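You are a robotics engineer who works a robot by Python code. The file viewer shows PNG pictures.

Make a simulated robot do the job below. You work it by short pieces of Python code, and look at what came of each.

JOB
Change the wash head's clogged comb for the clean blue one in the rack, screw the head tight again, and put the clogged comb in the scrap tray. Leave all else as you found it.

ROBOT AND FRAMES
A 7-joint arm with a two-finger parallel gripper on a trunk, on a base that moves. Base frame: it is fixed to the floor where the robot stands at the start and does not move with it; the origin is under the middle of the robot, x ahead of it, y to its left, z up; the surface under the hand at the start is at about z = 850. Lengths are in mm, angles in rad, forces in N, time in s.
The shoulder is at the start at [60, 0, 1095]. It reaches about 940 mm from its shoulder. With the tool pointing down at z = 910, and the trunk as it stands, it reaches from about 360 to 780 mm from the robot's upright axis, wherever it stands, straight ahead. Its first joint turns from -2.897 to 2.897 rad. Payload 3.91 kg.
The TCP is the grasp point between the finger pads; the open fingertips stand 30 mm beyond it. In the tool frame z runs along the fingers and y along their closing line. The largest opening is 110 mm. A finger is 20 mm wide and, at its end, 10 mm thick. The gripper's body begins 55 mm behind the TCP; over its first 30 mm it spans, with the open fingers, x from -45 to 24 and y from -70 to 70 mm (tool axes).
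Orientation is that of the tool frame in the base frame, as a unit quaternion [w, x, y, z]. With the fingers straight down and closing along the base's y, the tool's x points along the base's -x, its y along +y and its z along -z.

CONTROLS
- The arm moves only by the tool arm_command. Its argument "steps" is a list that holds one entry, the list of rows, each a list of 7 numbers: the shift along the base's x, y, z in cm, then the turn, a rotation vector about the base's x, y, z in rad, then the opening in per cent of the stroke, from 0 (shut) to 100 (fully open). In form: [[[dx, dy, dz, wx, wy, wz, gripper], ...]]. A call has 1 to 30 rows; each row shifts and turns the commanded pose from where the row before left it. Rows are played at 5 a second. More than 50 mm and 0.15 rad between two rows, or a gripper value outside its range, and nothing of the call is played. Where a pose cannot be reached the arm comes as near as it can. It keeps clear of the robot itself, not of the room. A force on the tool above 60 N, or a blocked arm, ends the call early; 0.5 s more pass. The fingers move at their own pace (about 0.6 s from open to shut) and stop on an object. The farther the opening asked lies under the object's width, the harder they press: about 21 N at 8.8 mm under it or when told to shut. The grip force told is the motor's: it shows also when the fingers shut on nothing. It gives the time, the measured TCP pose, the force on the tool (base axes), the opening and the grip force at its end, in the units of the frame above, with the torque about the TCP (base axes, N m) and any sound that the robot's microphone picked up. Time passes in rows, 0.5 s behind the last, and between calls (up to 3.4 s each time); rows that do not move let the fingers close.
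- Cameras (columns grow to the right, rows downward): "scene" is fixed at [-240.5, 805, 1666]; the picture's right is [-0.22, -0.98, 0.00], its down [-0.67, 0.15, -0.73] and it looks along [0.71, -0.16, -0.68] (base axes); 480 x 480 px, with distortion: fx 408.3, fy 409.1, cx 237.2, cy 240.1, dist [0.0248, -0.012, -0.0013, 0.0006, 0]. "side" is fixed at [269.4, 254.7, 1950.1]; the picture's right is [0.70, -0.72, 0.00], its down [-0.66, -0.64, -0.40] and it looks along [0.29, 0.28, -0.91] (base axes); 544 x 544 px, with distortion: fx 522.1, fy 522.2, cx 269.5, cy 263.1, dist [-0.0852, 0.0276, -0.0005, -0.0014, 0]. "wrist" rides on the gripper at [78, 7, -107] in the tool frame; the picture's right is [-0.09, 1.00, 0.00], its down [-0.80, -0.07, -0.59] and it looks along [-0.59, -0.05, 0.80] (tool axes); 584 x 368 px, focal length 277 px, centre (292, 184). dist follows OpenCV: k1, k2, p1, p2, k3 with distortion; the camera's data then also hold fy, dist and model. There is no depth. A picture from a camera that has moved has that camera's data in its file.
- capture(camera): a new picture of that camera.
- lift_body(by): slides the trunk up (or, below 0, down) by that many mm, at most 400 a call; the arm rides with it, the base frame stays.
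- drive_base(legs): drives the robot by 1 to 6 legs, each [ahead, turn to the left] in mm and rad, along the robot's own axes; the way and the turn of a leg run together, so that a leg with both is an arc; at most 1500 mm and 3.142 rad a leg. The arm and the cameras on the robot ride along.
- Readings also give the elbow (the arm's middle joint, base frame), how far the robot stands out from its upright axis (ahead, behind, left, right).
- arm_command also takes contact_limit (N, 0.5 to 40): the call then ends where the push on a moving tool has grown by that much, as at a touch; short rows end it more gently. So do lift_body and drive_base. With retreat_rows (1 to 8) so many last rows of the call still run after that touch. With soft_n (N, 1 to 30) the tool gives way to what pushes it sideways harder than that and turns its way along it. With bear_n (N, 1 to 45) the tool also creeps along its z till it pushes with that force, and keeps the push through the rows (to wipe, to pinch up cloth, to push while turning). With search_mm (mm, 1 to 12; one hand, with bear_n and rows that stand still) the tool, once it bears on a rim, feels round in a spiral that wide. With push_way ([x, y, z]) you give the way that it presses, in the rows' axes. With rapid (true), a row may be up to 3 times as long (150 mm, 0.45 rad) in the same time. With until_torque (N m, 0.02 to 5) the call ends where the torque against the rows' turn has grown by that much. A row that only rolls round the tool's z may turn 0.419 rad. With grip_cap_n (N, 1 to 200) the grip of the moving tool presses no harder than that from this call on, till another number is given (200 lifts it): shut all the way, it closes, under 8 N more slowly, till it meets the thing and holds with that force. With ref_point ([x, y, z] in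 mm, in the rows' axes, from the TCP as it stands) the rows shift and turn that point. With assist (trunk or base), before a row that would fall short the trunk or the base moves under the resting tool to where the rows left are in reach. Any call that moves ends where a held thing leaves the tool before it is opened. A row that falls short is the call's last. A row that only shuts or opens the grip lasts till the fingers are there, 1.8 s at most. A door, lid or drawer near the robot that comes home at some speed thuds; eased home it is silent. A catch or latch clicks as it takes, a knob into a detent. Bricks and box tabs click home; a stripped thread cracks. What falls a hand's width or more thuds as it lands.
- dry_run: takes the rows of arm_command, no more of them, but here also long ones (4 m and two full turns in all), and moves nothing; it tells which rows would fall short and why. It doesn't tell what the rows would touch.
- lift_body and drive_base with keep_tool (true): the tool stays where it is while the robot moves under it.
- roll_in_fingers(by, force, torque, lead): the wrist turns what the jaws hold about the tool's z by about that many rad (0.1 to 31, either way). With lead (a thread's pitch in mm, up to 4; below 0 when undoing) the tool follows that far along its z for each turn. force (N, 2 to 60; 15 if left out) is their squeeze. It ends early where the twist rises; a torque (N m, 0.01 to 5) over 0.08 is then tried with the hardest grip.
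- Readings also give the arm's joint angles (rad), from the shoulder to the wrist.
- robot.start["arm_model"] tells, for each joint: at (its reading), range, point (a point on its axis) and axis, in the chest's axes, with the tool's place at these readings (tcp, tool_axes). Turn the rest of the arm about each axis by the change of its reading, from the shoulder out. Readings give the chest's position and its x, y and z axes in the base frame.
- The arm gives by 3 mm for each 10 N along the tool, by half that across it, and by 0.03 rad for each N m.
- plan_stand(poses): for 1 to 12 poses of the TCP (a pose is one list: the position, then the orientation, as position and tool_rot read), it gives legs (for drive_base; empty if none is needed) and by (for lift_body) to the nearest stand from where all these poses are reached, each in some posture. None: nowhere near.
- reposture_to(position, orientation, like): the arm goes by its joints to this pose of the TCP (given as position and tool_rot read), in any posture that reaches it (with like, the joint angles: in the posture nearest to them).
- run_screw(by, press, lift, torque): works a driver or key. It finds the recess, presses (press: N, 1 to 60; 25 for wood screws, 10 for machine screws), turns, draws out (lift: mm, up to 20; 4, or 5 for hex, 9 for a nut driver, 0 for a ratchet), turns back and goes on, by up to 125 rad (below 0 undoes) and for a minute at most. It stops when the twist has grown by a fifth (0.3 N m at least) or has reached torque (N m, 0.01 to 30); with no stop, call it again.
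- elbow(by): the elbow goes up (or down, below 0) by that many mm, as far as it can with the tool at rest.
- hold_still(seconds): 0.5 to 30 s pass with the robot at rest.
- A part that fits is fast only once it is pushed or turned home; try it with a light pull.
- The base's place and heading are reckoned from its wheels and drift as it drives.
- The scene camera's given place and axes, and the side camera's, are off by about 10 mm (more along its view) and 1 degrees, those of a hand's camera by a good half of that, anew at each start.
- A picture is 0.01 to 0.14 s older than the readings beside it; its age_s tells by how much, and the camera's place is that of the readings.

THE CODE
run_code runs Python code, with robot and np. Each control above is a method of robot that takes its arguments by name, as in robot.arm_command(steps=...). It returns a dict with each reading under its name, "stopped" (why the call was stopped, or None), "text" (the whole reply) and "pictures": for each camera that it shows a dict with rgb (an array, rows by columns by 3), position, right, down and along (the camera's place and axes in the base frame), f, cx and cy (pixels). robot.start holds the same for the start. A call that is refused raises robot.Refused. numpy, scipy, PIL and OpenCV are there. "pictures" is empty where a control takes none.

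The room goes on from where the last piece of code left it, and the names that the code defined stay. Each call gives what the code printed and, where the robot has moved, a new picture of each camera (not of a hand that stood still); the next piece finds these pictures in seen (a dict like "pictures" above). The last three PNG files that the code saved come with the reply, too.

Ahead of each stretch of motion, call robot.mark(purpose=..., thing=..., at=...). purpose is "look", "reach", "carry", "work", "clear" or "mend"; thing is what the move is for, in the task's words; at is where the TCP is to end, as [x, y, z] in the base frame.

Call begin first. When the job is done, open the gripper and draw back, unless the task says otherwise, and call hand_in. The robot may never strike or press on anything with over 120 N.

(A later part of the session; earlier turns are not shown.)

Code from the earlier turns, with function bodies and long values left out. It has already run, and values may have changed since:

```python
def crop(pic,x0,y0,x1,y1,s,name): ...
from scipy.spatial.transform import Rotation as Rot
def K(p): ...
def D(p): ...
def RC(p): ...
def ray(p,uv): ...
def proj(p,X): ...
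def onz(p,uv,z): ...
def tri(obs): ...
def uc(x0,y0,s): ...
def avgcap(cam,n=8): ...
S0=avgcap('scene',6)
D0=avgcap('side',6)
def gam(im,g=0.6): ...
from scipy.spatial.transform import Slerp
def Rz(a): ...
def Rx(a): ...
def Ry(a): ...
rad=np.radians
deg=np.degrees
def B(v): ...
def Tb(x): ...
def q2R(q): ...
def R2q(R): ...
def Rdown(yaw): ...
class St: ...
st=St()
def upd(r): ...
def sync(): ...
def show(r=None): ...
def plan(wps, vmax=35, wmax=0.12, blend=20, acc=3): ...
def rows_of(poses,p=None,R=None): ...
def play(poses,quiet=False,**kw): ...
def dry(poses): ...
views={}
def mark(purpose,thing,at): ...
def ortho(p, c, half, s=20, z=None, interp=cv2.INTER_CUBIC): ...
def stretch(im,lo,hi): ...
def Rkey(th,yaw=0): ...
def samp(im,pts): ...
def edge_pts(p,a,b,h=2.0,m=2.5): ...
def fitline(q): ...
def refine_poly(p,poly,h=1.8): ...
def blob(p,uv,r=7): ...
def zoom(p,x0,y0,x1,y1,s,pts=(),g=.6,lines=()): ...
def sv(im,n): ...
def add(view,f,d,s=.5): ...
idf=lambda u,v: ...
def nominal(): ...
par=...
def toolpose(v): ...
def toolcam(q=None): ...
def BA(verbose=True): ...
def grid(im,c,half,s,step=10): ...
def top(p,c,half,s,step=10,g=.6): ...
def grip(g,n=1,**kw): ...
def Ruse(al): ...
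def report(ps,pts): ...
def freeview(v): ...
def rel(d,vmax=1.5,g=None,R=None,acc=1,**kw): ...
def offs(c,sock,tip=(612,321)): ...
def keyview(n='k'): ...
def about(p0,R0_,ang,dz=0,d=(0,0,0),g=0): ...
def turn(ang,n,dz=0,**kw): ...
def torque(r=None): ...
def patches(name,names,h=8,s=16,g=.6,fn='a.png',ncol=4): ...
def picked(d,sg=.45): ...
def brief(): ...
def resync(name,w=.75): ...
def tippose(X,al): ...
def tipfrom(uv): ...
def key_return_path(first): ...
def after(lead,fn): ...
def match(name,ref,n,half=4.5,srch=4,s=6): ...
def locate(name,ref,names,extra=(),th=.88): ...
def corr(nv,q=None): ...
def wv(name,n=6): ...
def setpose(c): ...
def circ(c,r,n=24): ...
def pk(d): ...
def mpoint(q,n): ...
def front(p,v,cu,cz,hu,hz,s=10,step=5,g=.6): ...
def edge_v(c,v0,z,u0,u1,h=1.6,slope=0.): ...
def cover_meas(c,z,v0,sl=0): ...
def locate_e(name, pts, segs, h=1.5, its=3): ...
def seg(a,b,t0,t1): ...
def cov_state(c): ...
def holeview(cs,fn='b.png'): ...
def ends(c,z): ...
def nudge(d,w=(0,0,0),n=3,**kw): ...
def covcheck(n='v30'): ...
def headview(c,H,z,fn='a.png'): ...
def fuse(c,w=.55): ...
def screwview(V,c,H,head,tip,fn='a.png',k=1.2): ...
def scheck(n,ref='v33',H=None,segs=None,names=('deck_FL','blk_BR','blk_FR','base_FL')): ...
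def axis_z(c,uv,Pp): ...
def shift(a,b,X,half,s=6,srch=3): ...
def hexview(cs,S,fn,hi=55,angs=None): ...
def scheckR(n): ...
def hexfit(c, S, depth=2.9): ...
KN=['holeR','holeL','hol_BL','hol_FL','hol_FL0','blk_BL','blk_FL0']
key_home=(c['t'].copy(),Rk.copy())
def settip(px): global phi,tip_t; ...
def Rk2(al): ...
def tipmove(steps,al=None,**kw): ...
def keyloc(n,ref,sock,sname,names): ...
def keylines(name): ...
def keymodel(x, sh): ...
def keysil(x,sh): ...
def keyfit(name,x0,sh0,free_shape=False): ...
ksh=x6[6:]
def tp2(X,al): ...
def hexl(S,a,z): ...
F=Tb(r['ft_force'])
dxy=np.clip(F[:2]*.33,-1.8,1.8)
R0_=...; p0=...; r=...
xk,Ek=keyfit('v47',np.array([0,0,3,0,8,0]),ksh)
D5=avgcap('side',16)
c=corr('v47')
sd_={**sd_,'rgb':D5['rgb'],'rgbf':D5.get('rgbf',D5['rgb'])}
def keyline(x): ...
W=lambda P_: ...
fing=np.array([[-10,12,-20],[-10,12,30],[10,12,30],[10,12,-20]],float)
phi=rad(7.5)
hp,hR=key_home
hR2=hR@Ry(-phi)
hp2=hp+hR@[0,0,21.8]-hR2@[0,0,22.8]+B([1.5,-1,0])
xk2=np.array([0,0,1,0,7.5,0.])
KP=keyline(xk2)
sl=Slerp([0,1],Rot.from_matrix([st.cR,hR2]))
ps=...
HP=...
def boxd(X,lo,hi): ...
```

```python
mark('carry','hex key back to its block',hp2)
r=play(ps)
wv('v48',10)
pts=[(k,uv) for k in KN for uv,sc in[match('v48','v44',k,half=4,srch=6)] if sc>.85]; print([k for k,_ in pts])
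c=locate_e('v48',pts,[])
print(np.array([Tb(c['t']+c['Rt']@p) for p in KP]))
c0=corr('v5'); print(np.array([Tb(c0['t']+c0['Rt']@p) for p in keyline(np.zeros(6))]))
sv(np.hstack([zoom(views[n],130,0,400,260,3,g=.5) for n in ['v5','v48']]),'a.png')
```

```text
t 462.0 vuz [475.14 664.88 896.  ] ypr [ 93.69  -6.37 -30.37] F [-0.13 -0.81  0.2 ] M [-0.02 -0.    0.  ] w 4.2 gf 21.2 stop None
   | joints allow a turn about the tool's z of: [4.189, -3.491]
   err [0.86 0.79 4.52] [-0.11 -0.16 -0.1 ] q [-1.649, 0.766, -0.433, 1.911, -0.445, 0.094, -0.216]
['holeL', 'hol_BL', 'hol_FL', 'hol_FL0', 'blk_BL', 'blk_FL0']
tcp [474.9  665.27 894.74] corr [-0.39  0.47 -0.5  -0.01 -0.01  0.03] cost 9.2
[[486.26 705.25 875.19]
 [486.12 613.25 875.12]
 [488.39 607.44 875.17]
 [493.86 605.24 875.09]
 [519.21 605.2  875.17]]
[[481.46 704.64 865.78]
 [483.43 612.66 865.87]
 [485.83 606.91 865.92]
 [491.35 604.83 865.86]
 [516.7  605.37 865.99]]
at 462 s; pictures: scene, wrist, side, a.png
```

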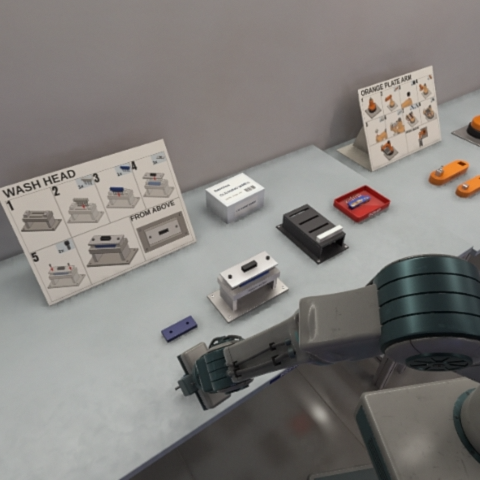

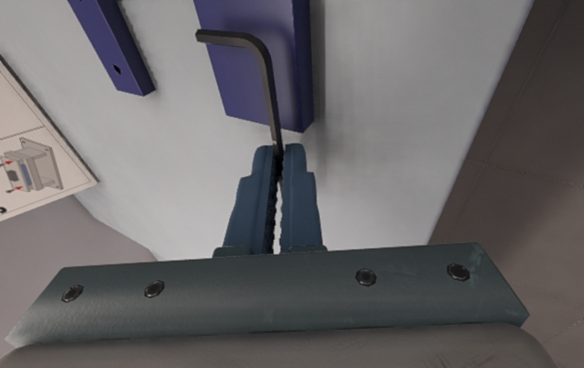

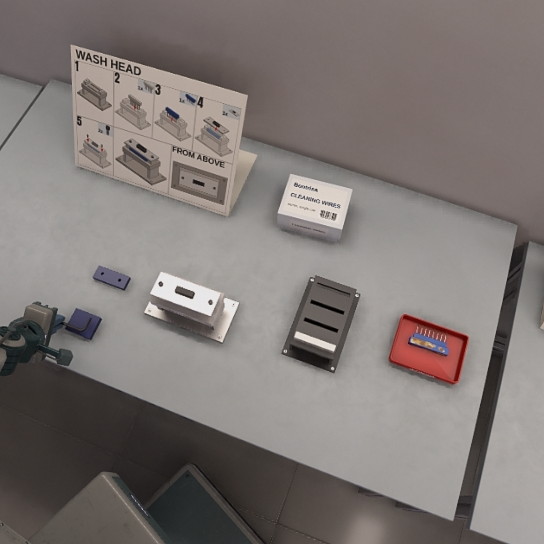

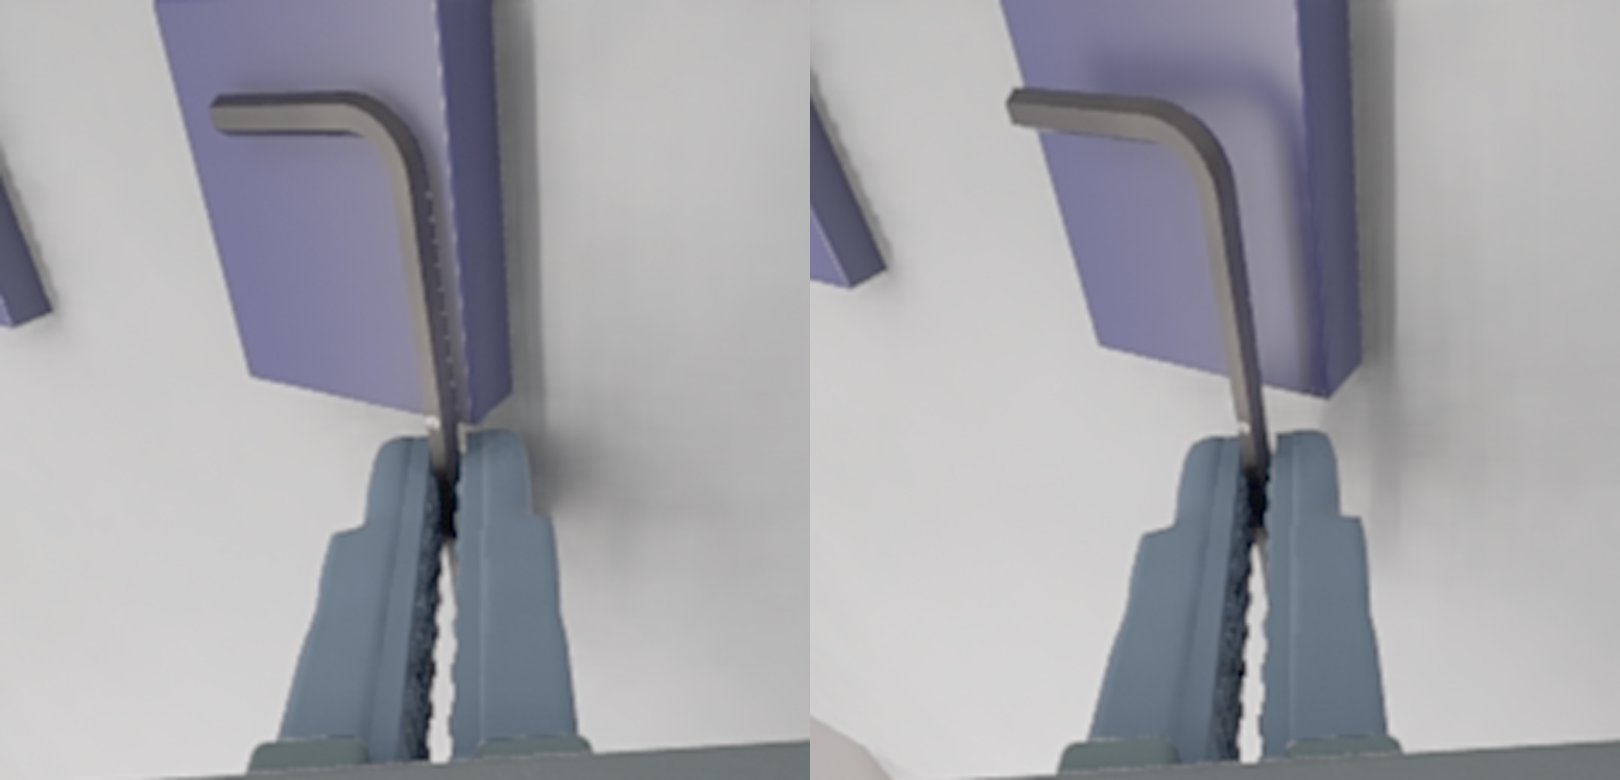

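```python
st.cp=c['t'].copy(); p0=st.cp.copy()
r=play([(p0+B(d),st.cR,0) for d in[(-.6,-.3,-2.5),(-1.2,-.5,-5),(-1.4,-.6,-6.8),(-1.4,-.6,-7.9),(-1.4,-.6,-8.7),(-1.4,-.6,-9.3)]],contact_limit=3)
wv('v49',10)
pts=[(k,uv) for k in KN for uv,sc in[match('v49','v44',k,half=4,srch=6)] if sc>.85]; print([k for k,_ in pts])
c=locate_e('v49',pts,[])
print(np.array([Tb(c['t']+c['Rt']@p) for p in KP]))
sv(np.hstack([zoom(views[n],130,0,400,260,3,g=.5) for n in ['v5','v49']]),'a.png')
```

```text
t 463.7 vuz [473.8  663.28 884.3 ] ypr [ 93.69  -6.37 -30.37] F [-0.   -0.76  0.7 ] M [-0.   -0.01  0.  ] w 4.2 gf 20.3 stop stopped in row 6: the force on the tool changed by as much as was asked; the commanded pose now lies on the row's line, as far along as the tool got
   | joints allow a turn about the tool's z of: [4.538, -3.665]
   | stopped in row 6: the force on the tool changed by as much as was asked; the commanded pose now lies on the row's line, as far along as the tool got
   err [0. 0. 0.] [0. 0. 0.] q [-1.662, 0.787, -0.443, 1.915, -0.442, 0.077, -0.208]
['holeL', 'hol_BL', 'hol_FL', 'hol_FL0', 'blk_BL', 'blk_FL0']
tcp [473.37 664.44 885.3 ] corr [-0.57 -0.84 -0.52 -0.02 -0.07  0.06] cost 10.9
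[[484.76 704.36 865.65]
 [484.61 612.36 865.84]
 [486.88 606.56 865.9 ]
 [492.35 604.35 865.83]
 [517.7  604.31 865.95]]
at 464 s; pictures: scene, wrist, side, a.png
```

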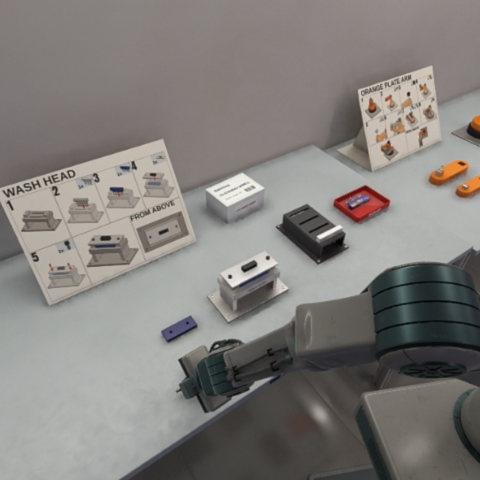

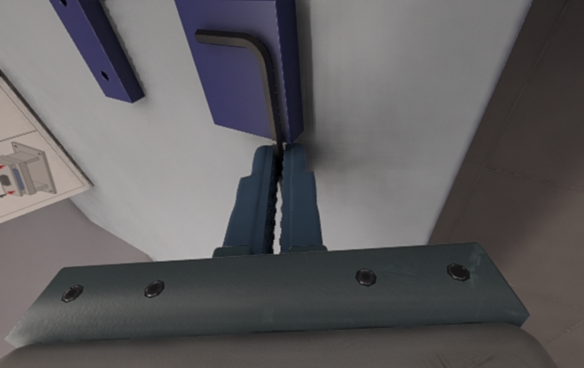

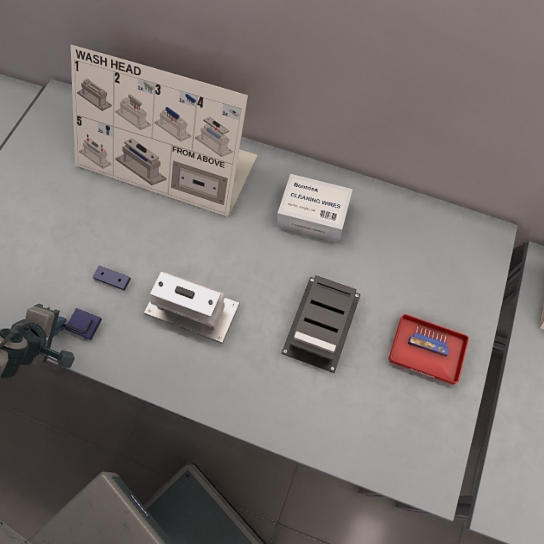

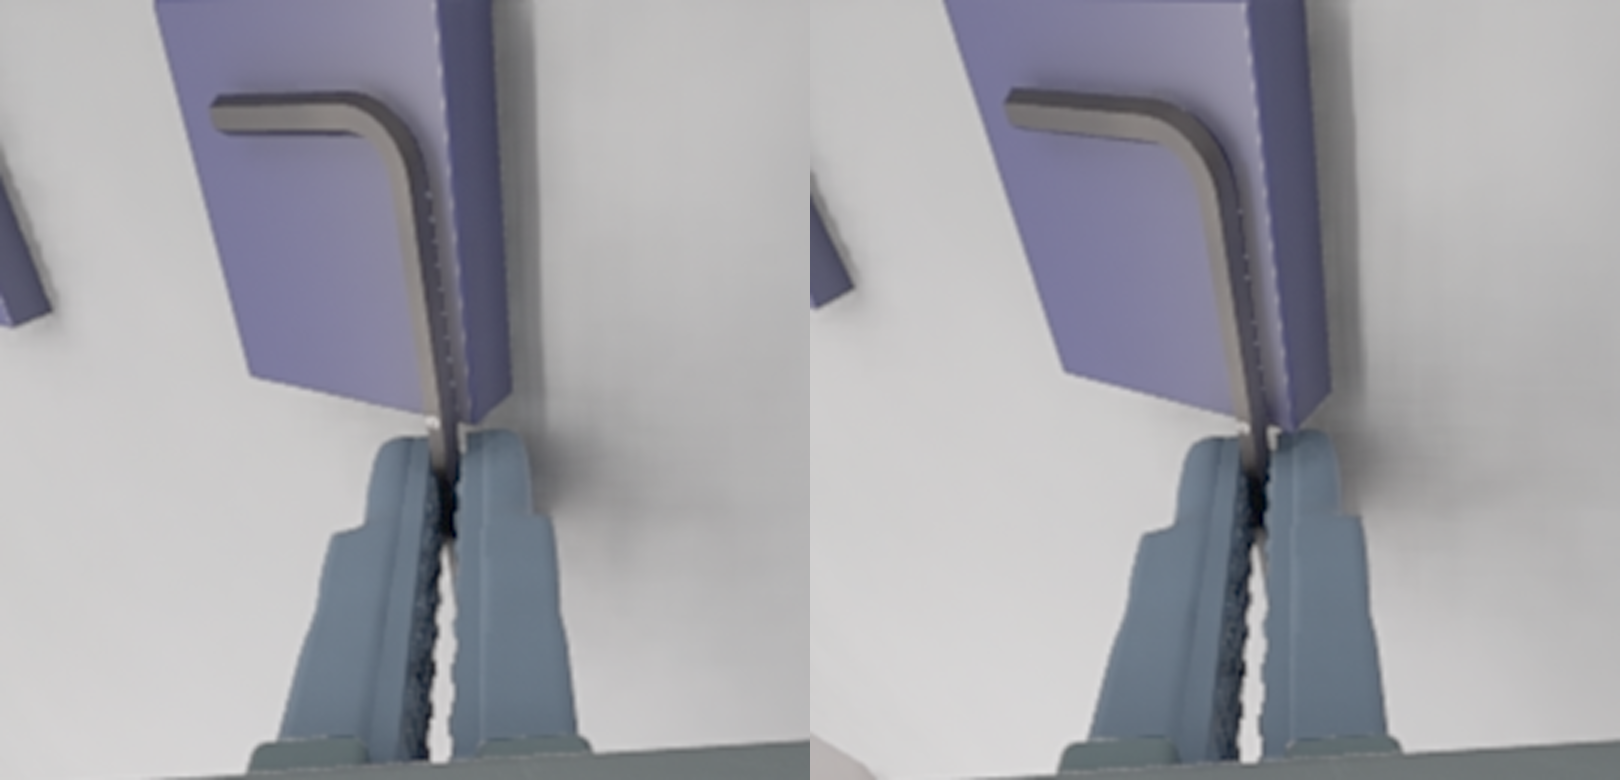

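```python
st.cp=c['t'].copy(); p0=st.cp.copy(); Rn=st.cR.copy(); zt=Rn[:,2]
pf=B([440,652,1000]); Rf=Slerp([0,1],Rot.from_matrix([Rn,Rkey(0,0)]))(.5).as_matrix()
ps=after([(p0,Rn,10.5)],lambda:plan([(p0-zt*22,Rn,10.5),(pf,Rf,70)],vmax=26,blend=6,acc=3))[1:]
report(ps,[(0,0,30)]); print([round(g) for _,_,g in ps]); dry(ps)
mark('clear','hex key on its block',pf)
r=grip(10.5)
if not r['stopped']: r=play(ps)
V=wv('v50',10); D6=avgcap('side',16); S6=avgcap('scene',16)
sv(np.vstack([zoom(D0,40,230,490,400,4,g=.7),zoom(D6,40,230,490,400,4,g=.7)]),'a.png')
sv(np.hstack([zoom(S0,150,180,400,400,4,g=.7),zoom(S6,150,180,400,400,4,g=.7)]),'b.png')
sv(np.hstack([zoom(S0,200,240,295,328,10,g=.7),zoom(S6,200,240,295,328,10,g=.7)]),'c.png')
```

```text
[471. 664. 890.] [486. 668. 864.]
[465. 662. 901.] [479. 666. 875.]
[459. 660. 920.] [473. 664. 893.]
[454. 658. 941.] [466. 661. 914.]
[449. 656. 963.] [459. 658. 935.]
[444. 654. 983.] [453. 656. 954.]
[441. 653. 995.] [449. 655. 966.]
[ 440.  652. 1000.] [448. 654. 971.]
[10, 10, 20, 34, 47, 59, 67, 70]
every row is in reach
t 464.2 vuz [473.83 663.6  883.9 ] ypr [ 93.67  -6.31 -30.27] F [ 0.3  -0.57 -0.4 ] M [ 0.   -0.02 -0.01] w 11.6 gf 0.0 stop None
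   | mean force: [0.31, 0.18, 0.78]
   | joints allow a turn about the tool's z of: [4.538, -3.665]
   err [ 0.46 -0.84 -1.4 ] [-0.06  0.09 -0.01] q [-1.662, 0.787, -0.443, 1.913, -0.442, 0.077, -0.208]
t 466.3 vuz [ 441.12  651.88 1000.5 ] ypr [ 90.98  -3.6  -15.08] F [ 0.12 -1.25  0.3 ] M [-0.05  0.02  0.02] w 77.2 gf 0.1 stop None
   | joints allow a turn about the tool's z of: [4.014, -3.142]
   err [ 1.12 -0.12  0.5 ] [ 0.17  0.04 -0.43] q [-1.304, 0.492, -0.014, 1.838, -0.258, 0.604, -0.532]
at 466 s; pictures: scene, wrist, side, a.png, b.png, c.png
```

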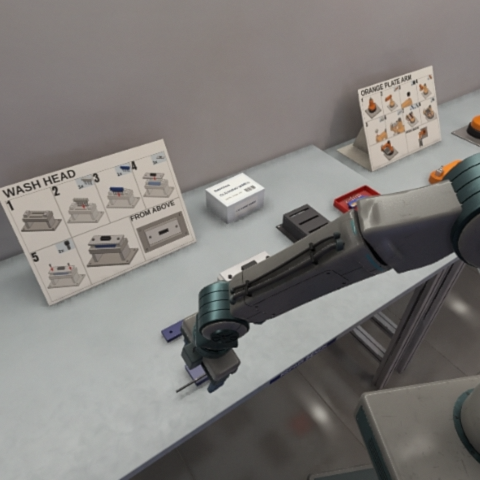

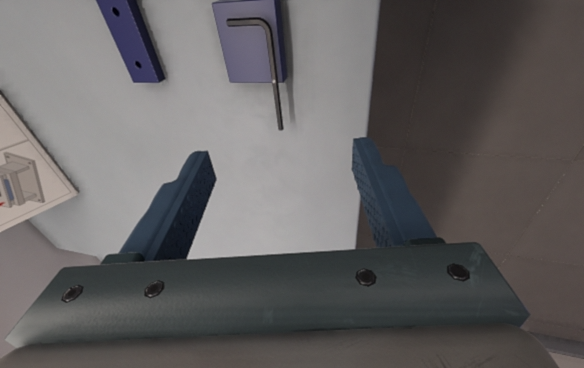

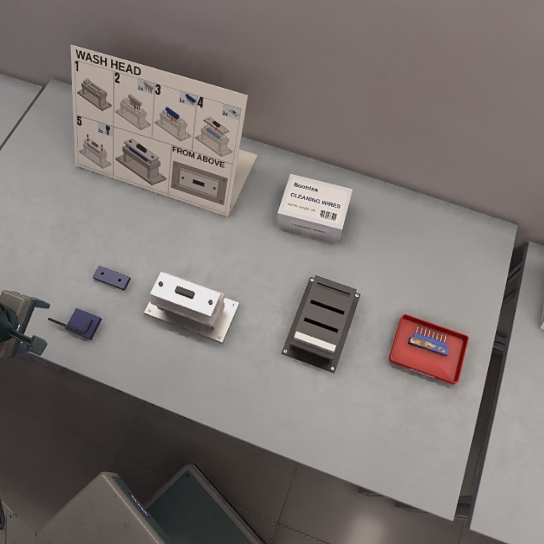

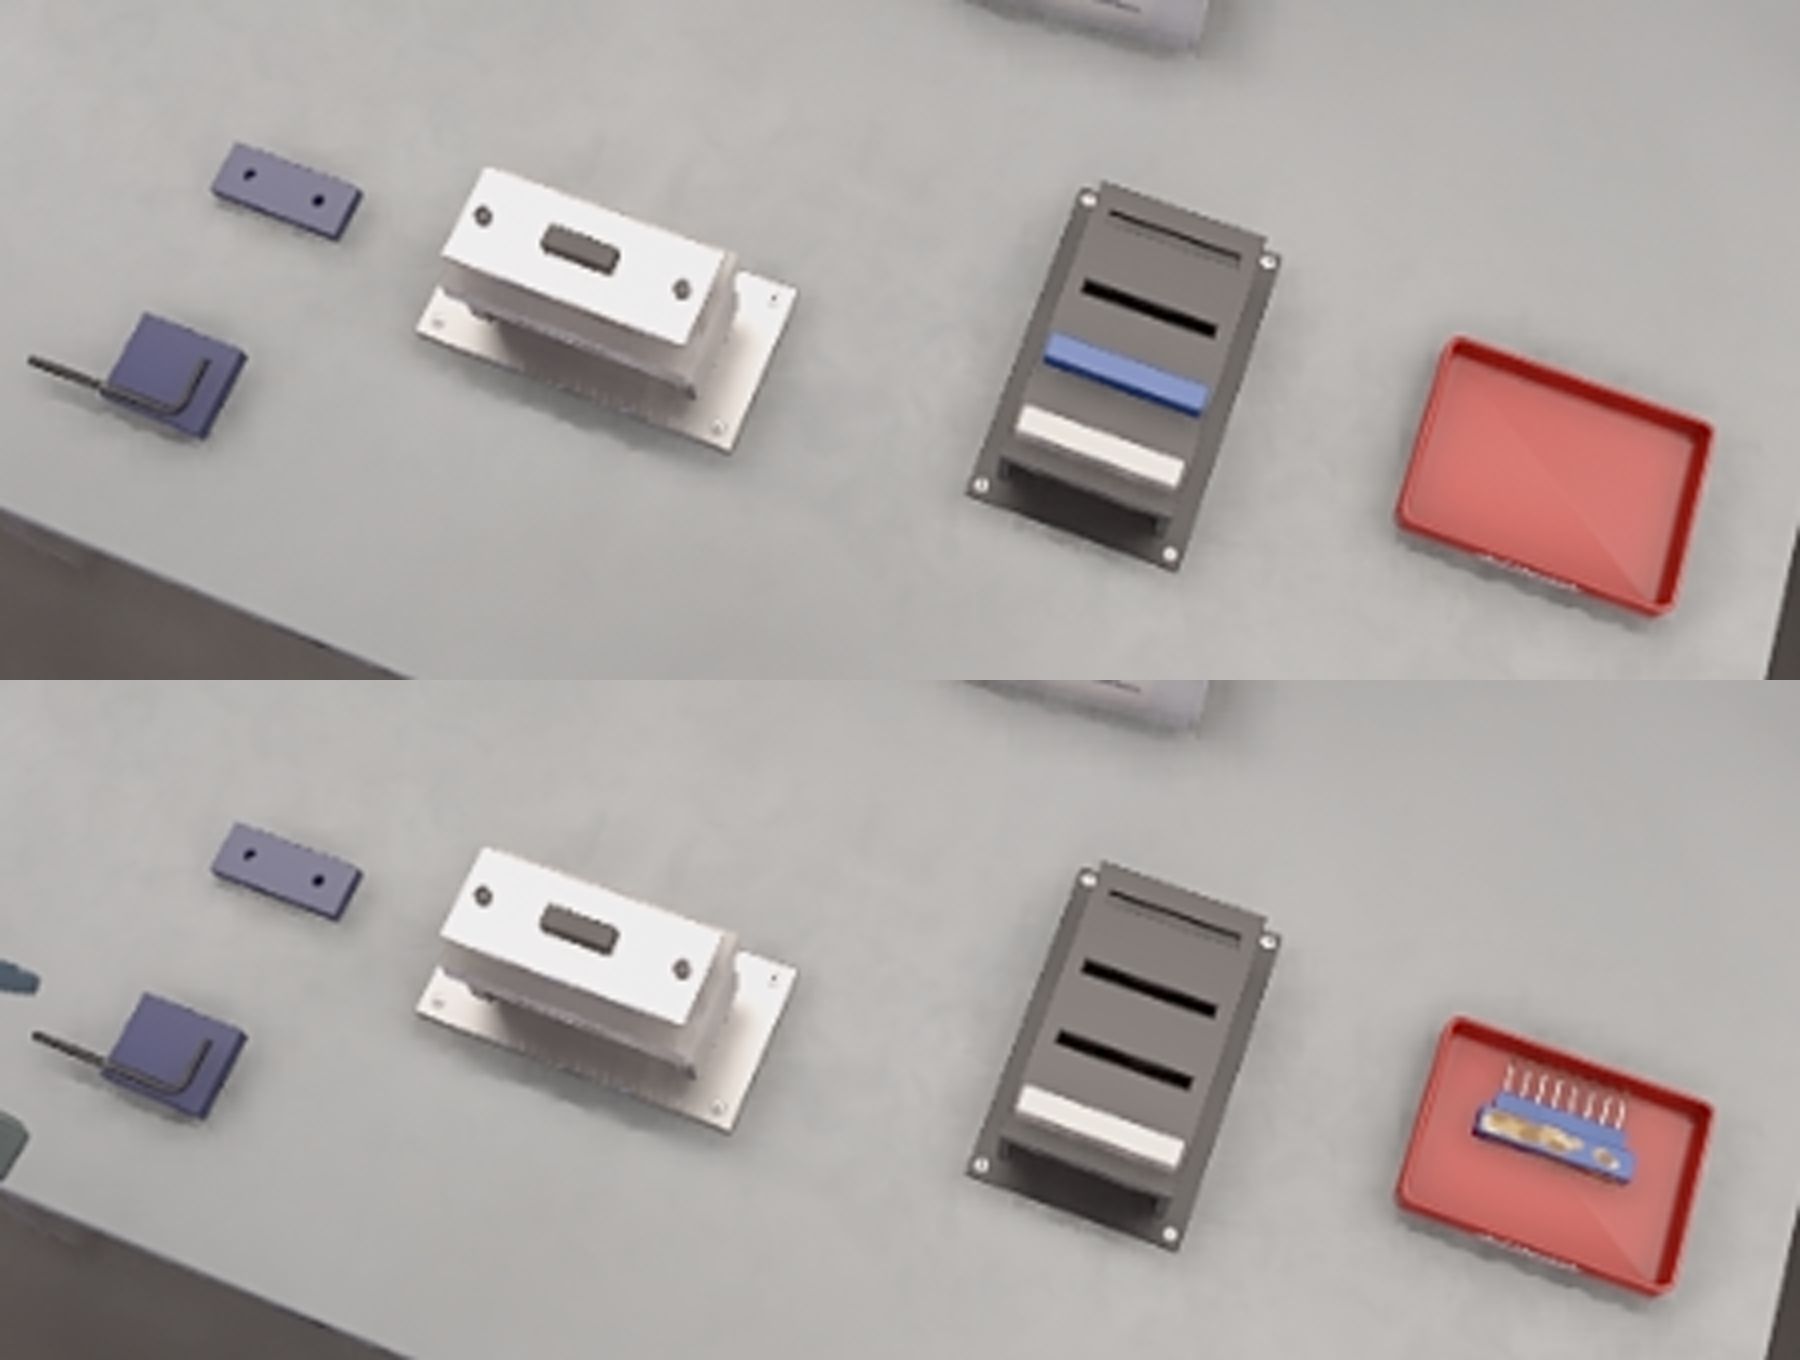

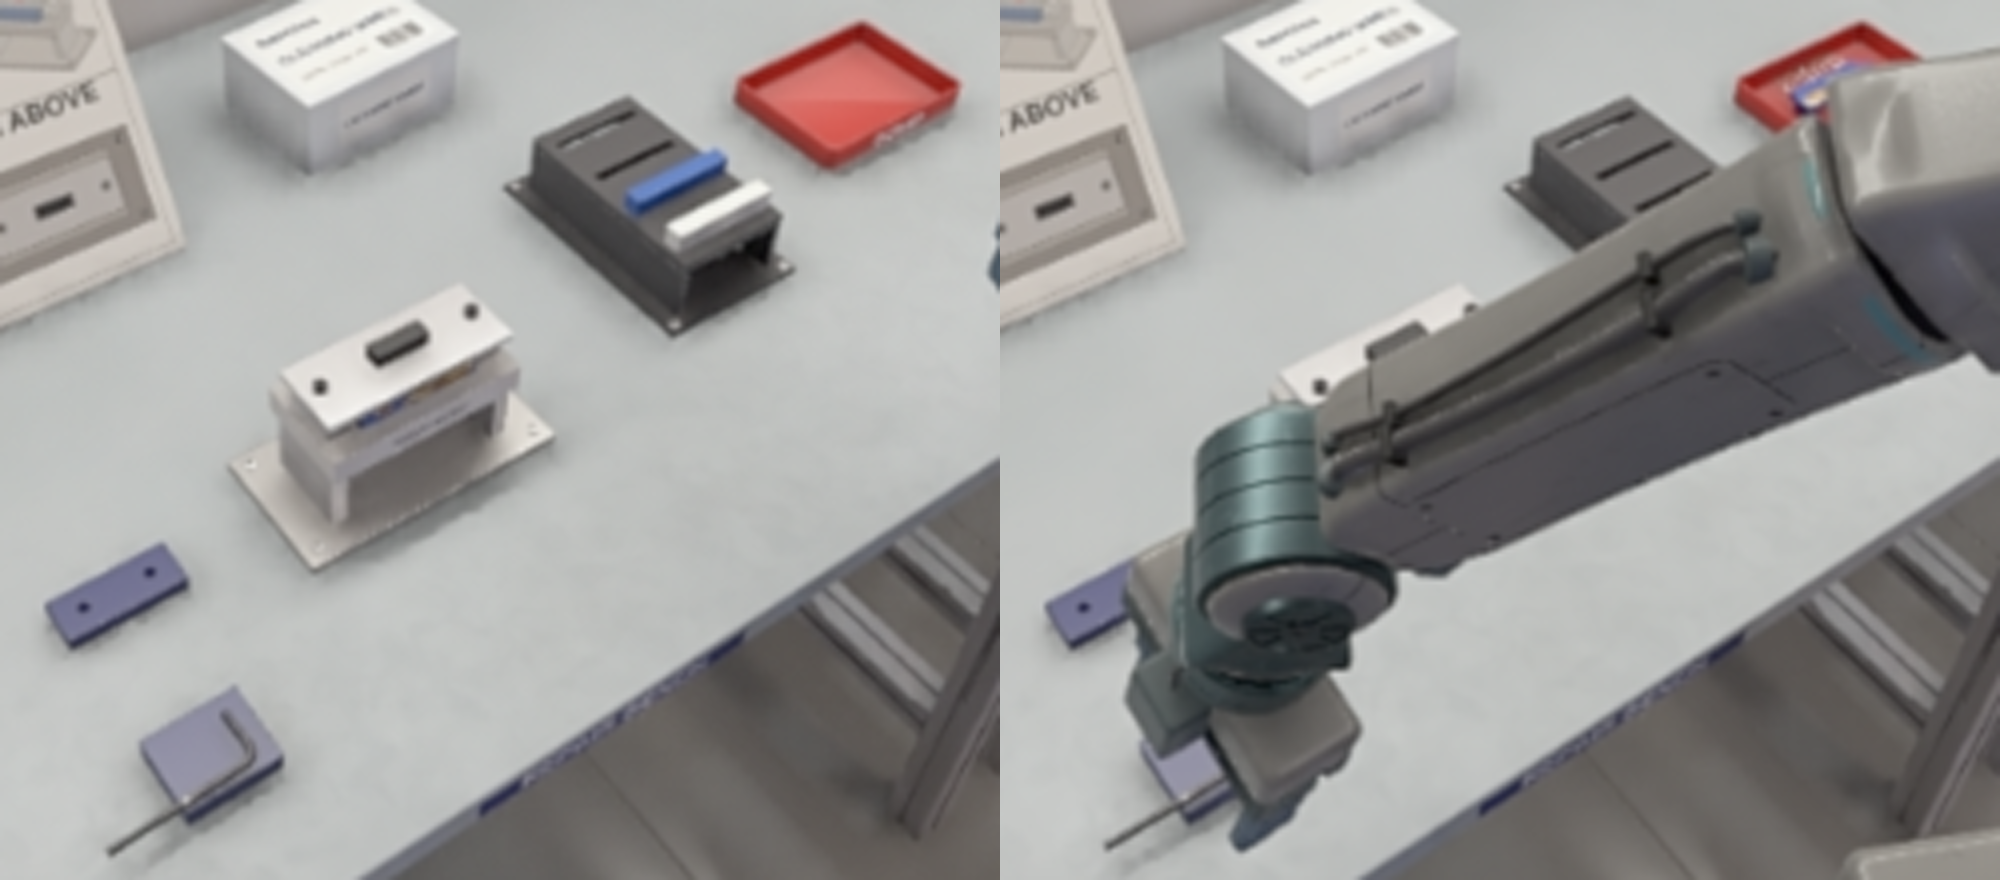

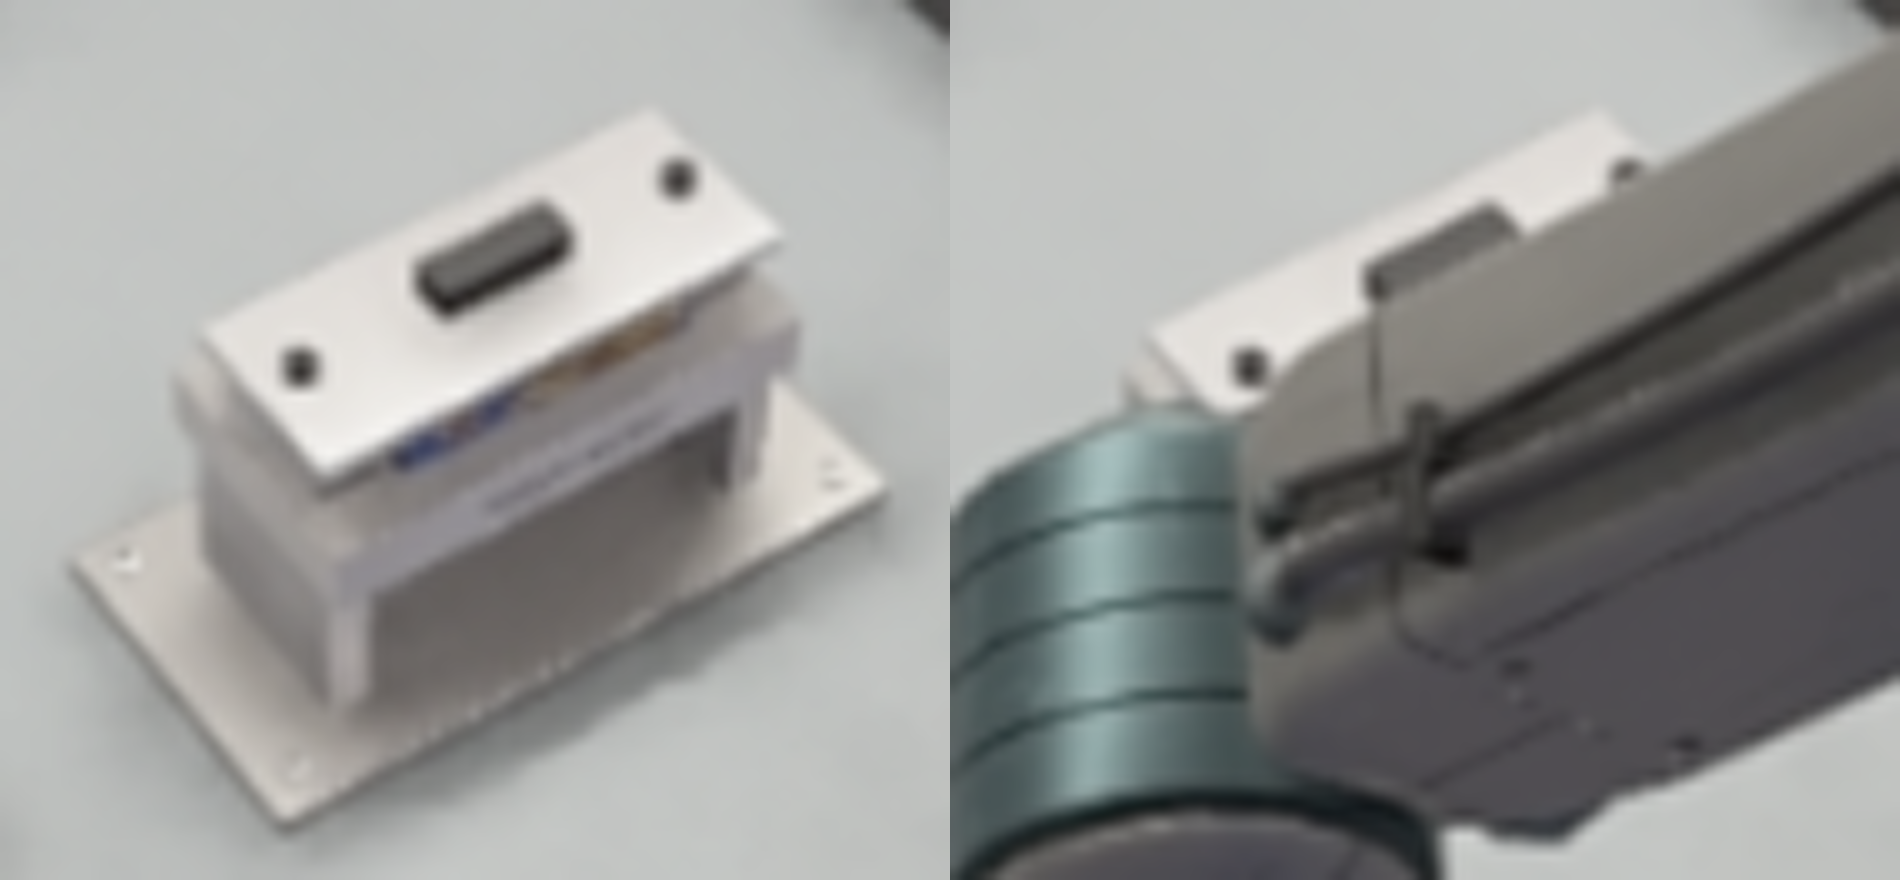

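Request:
hand_in()

```text
Handed in.
```

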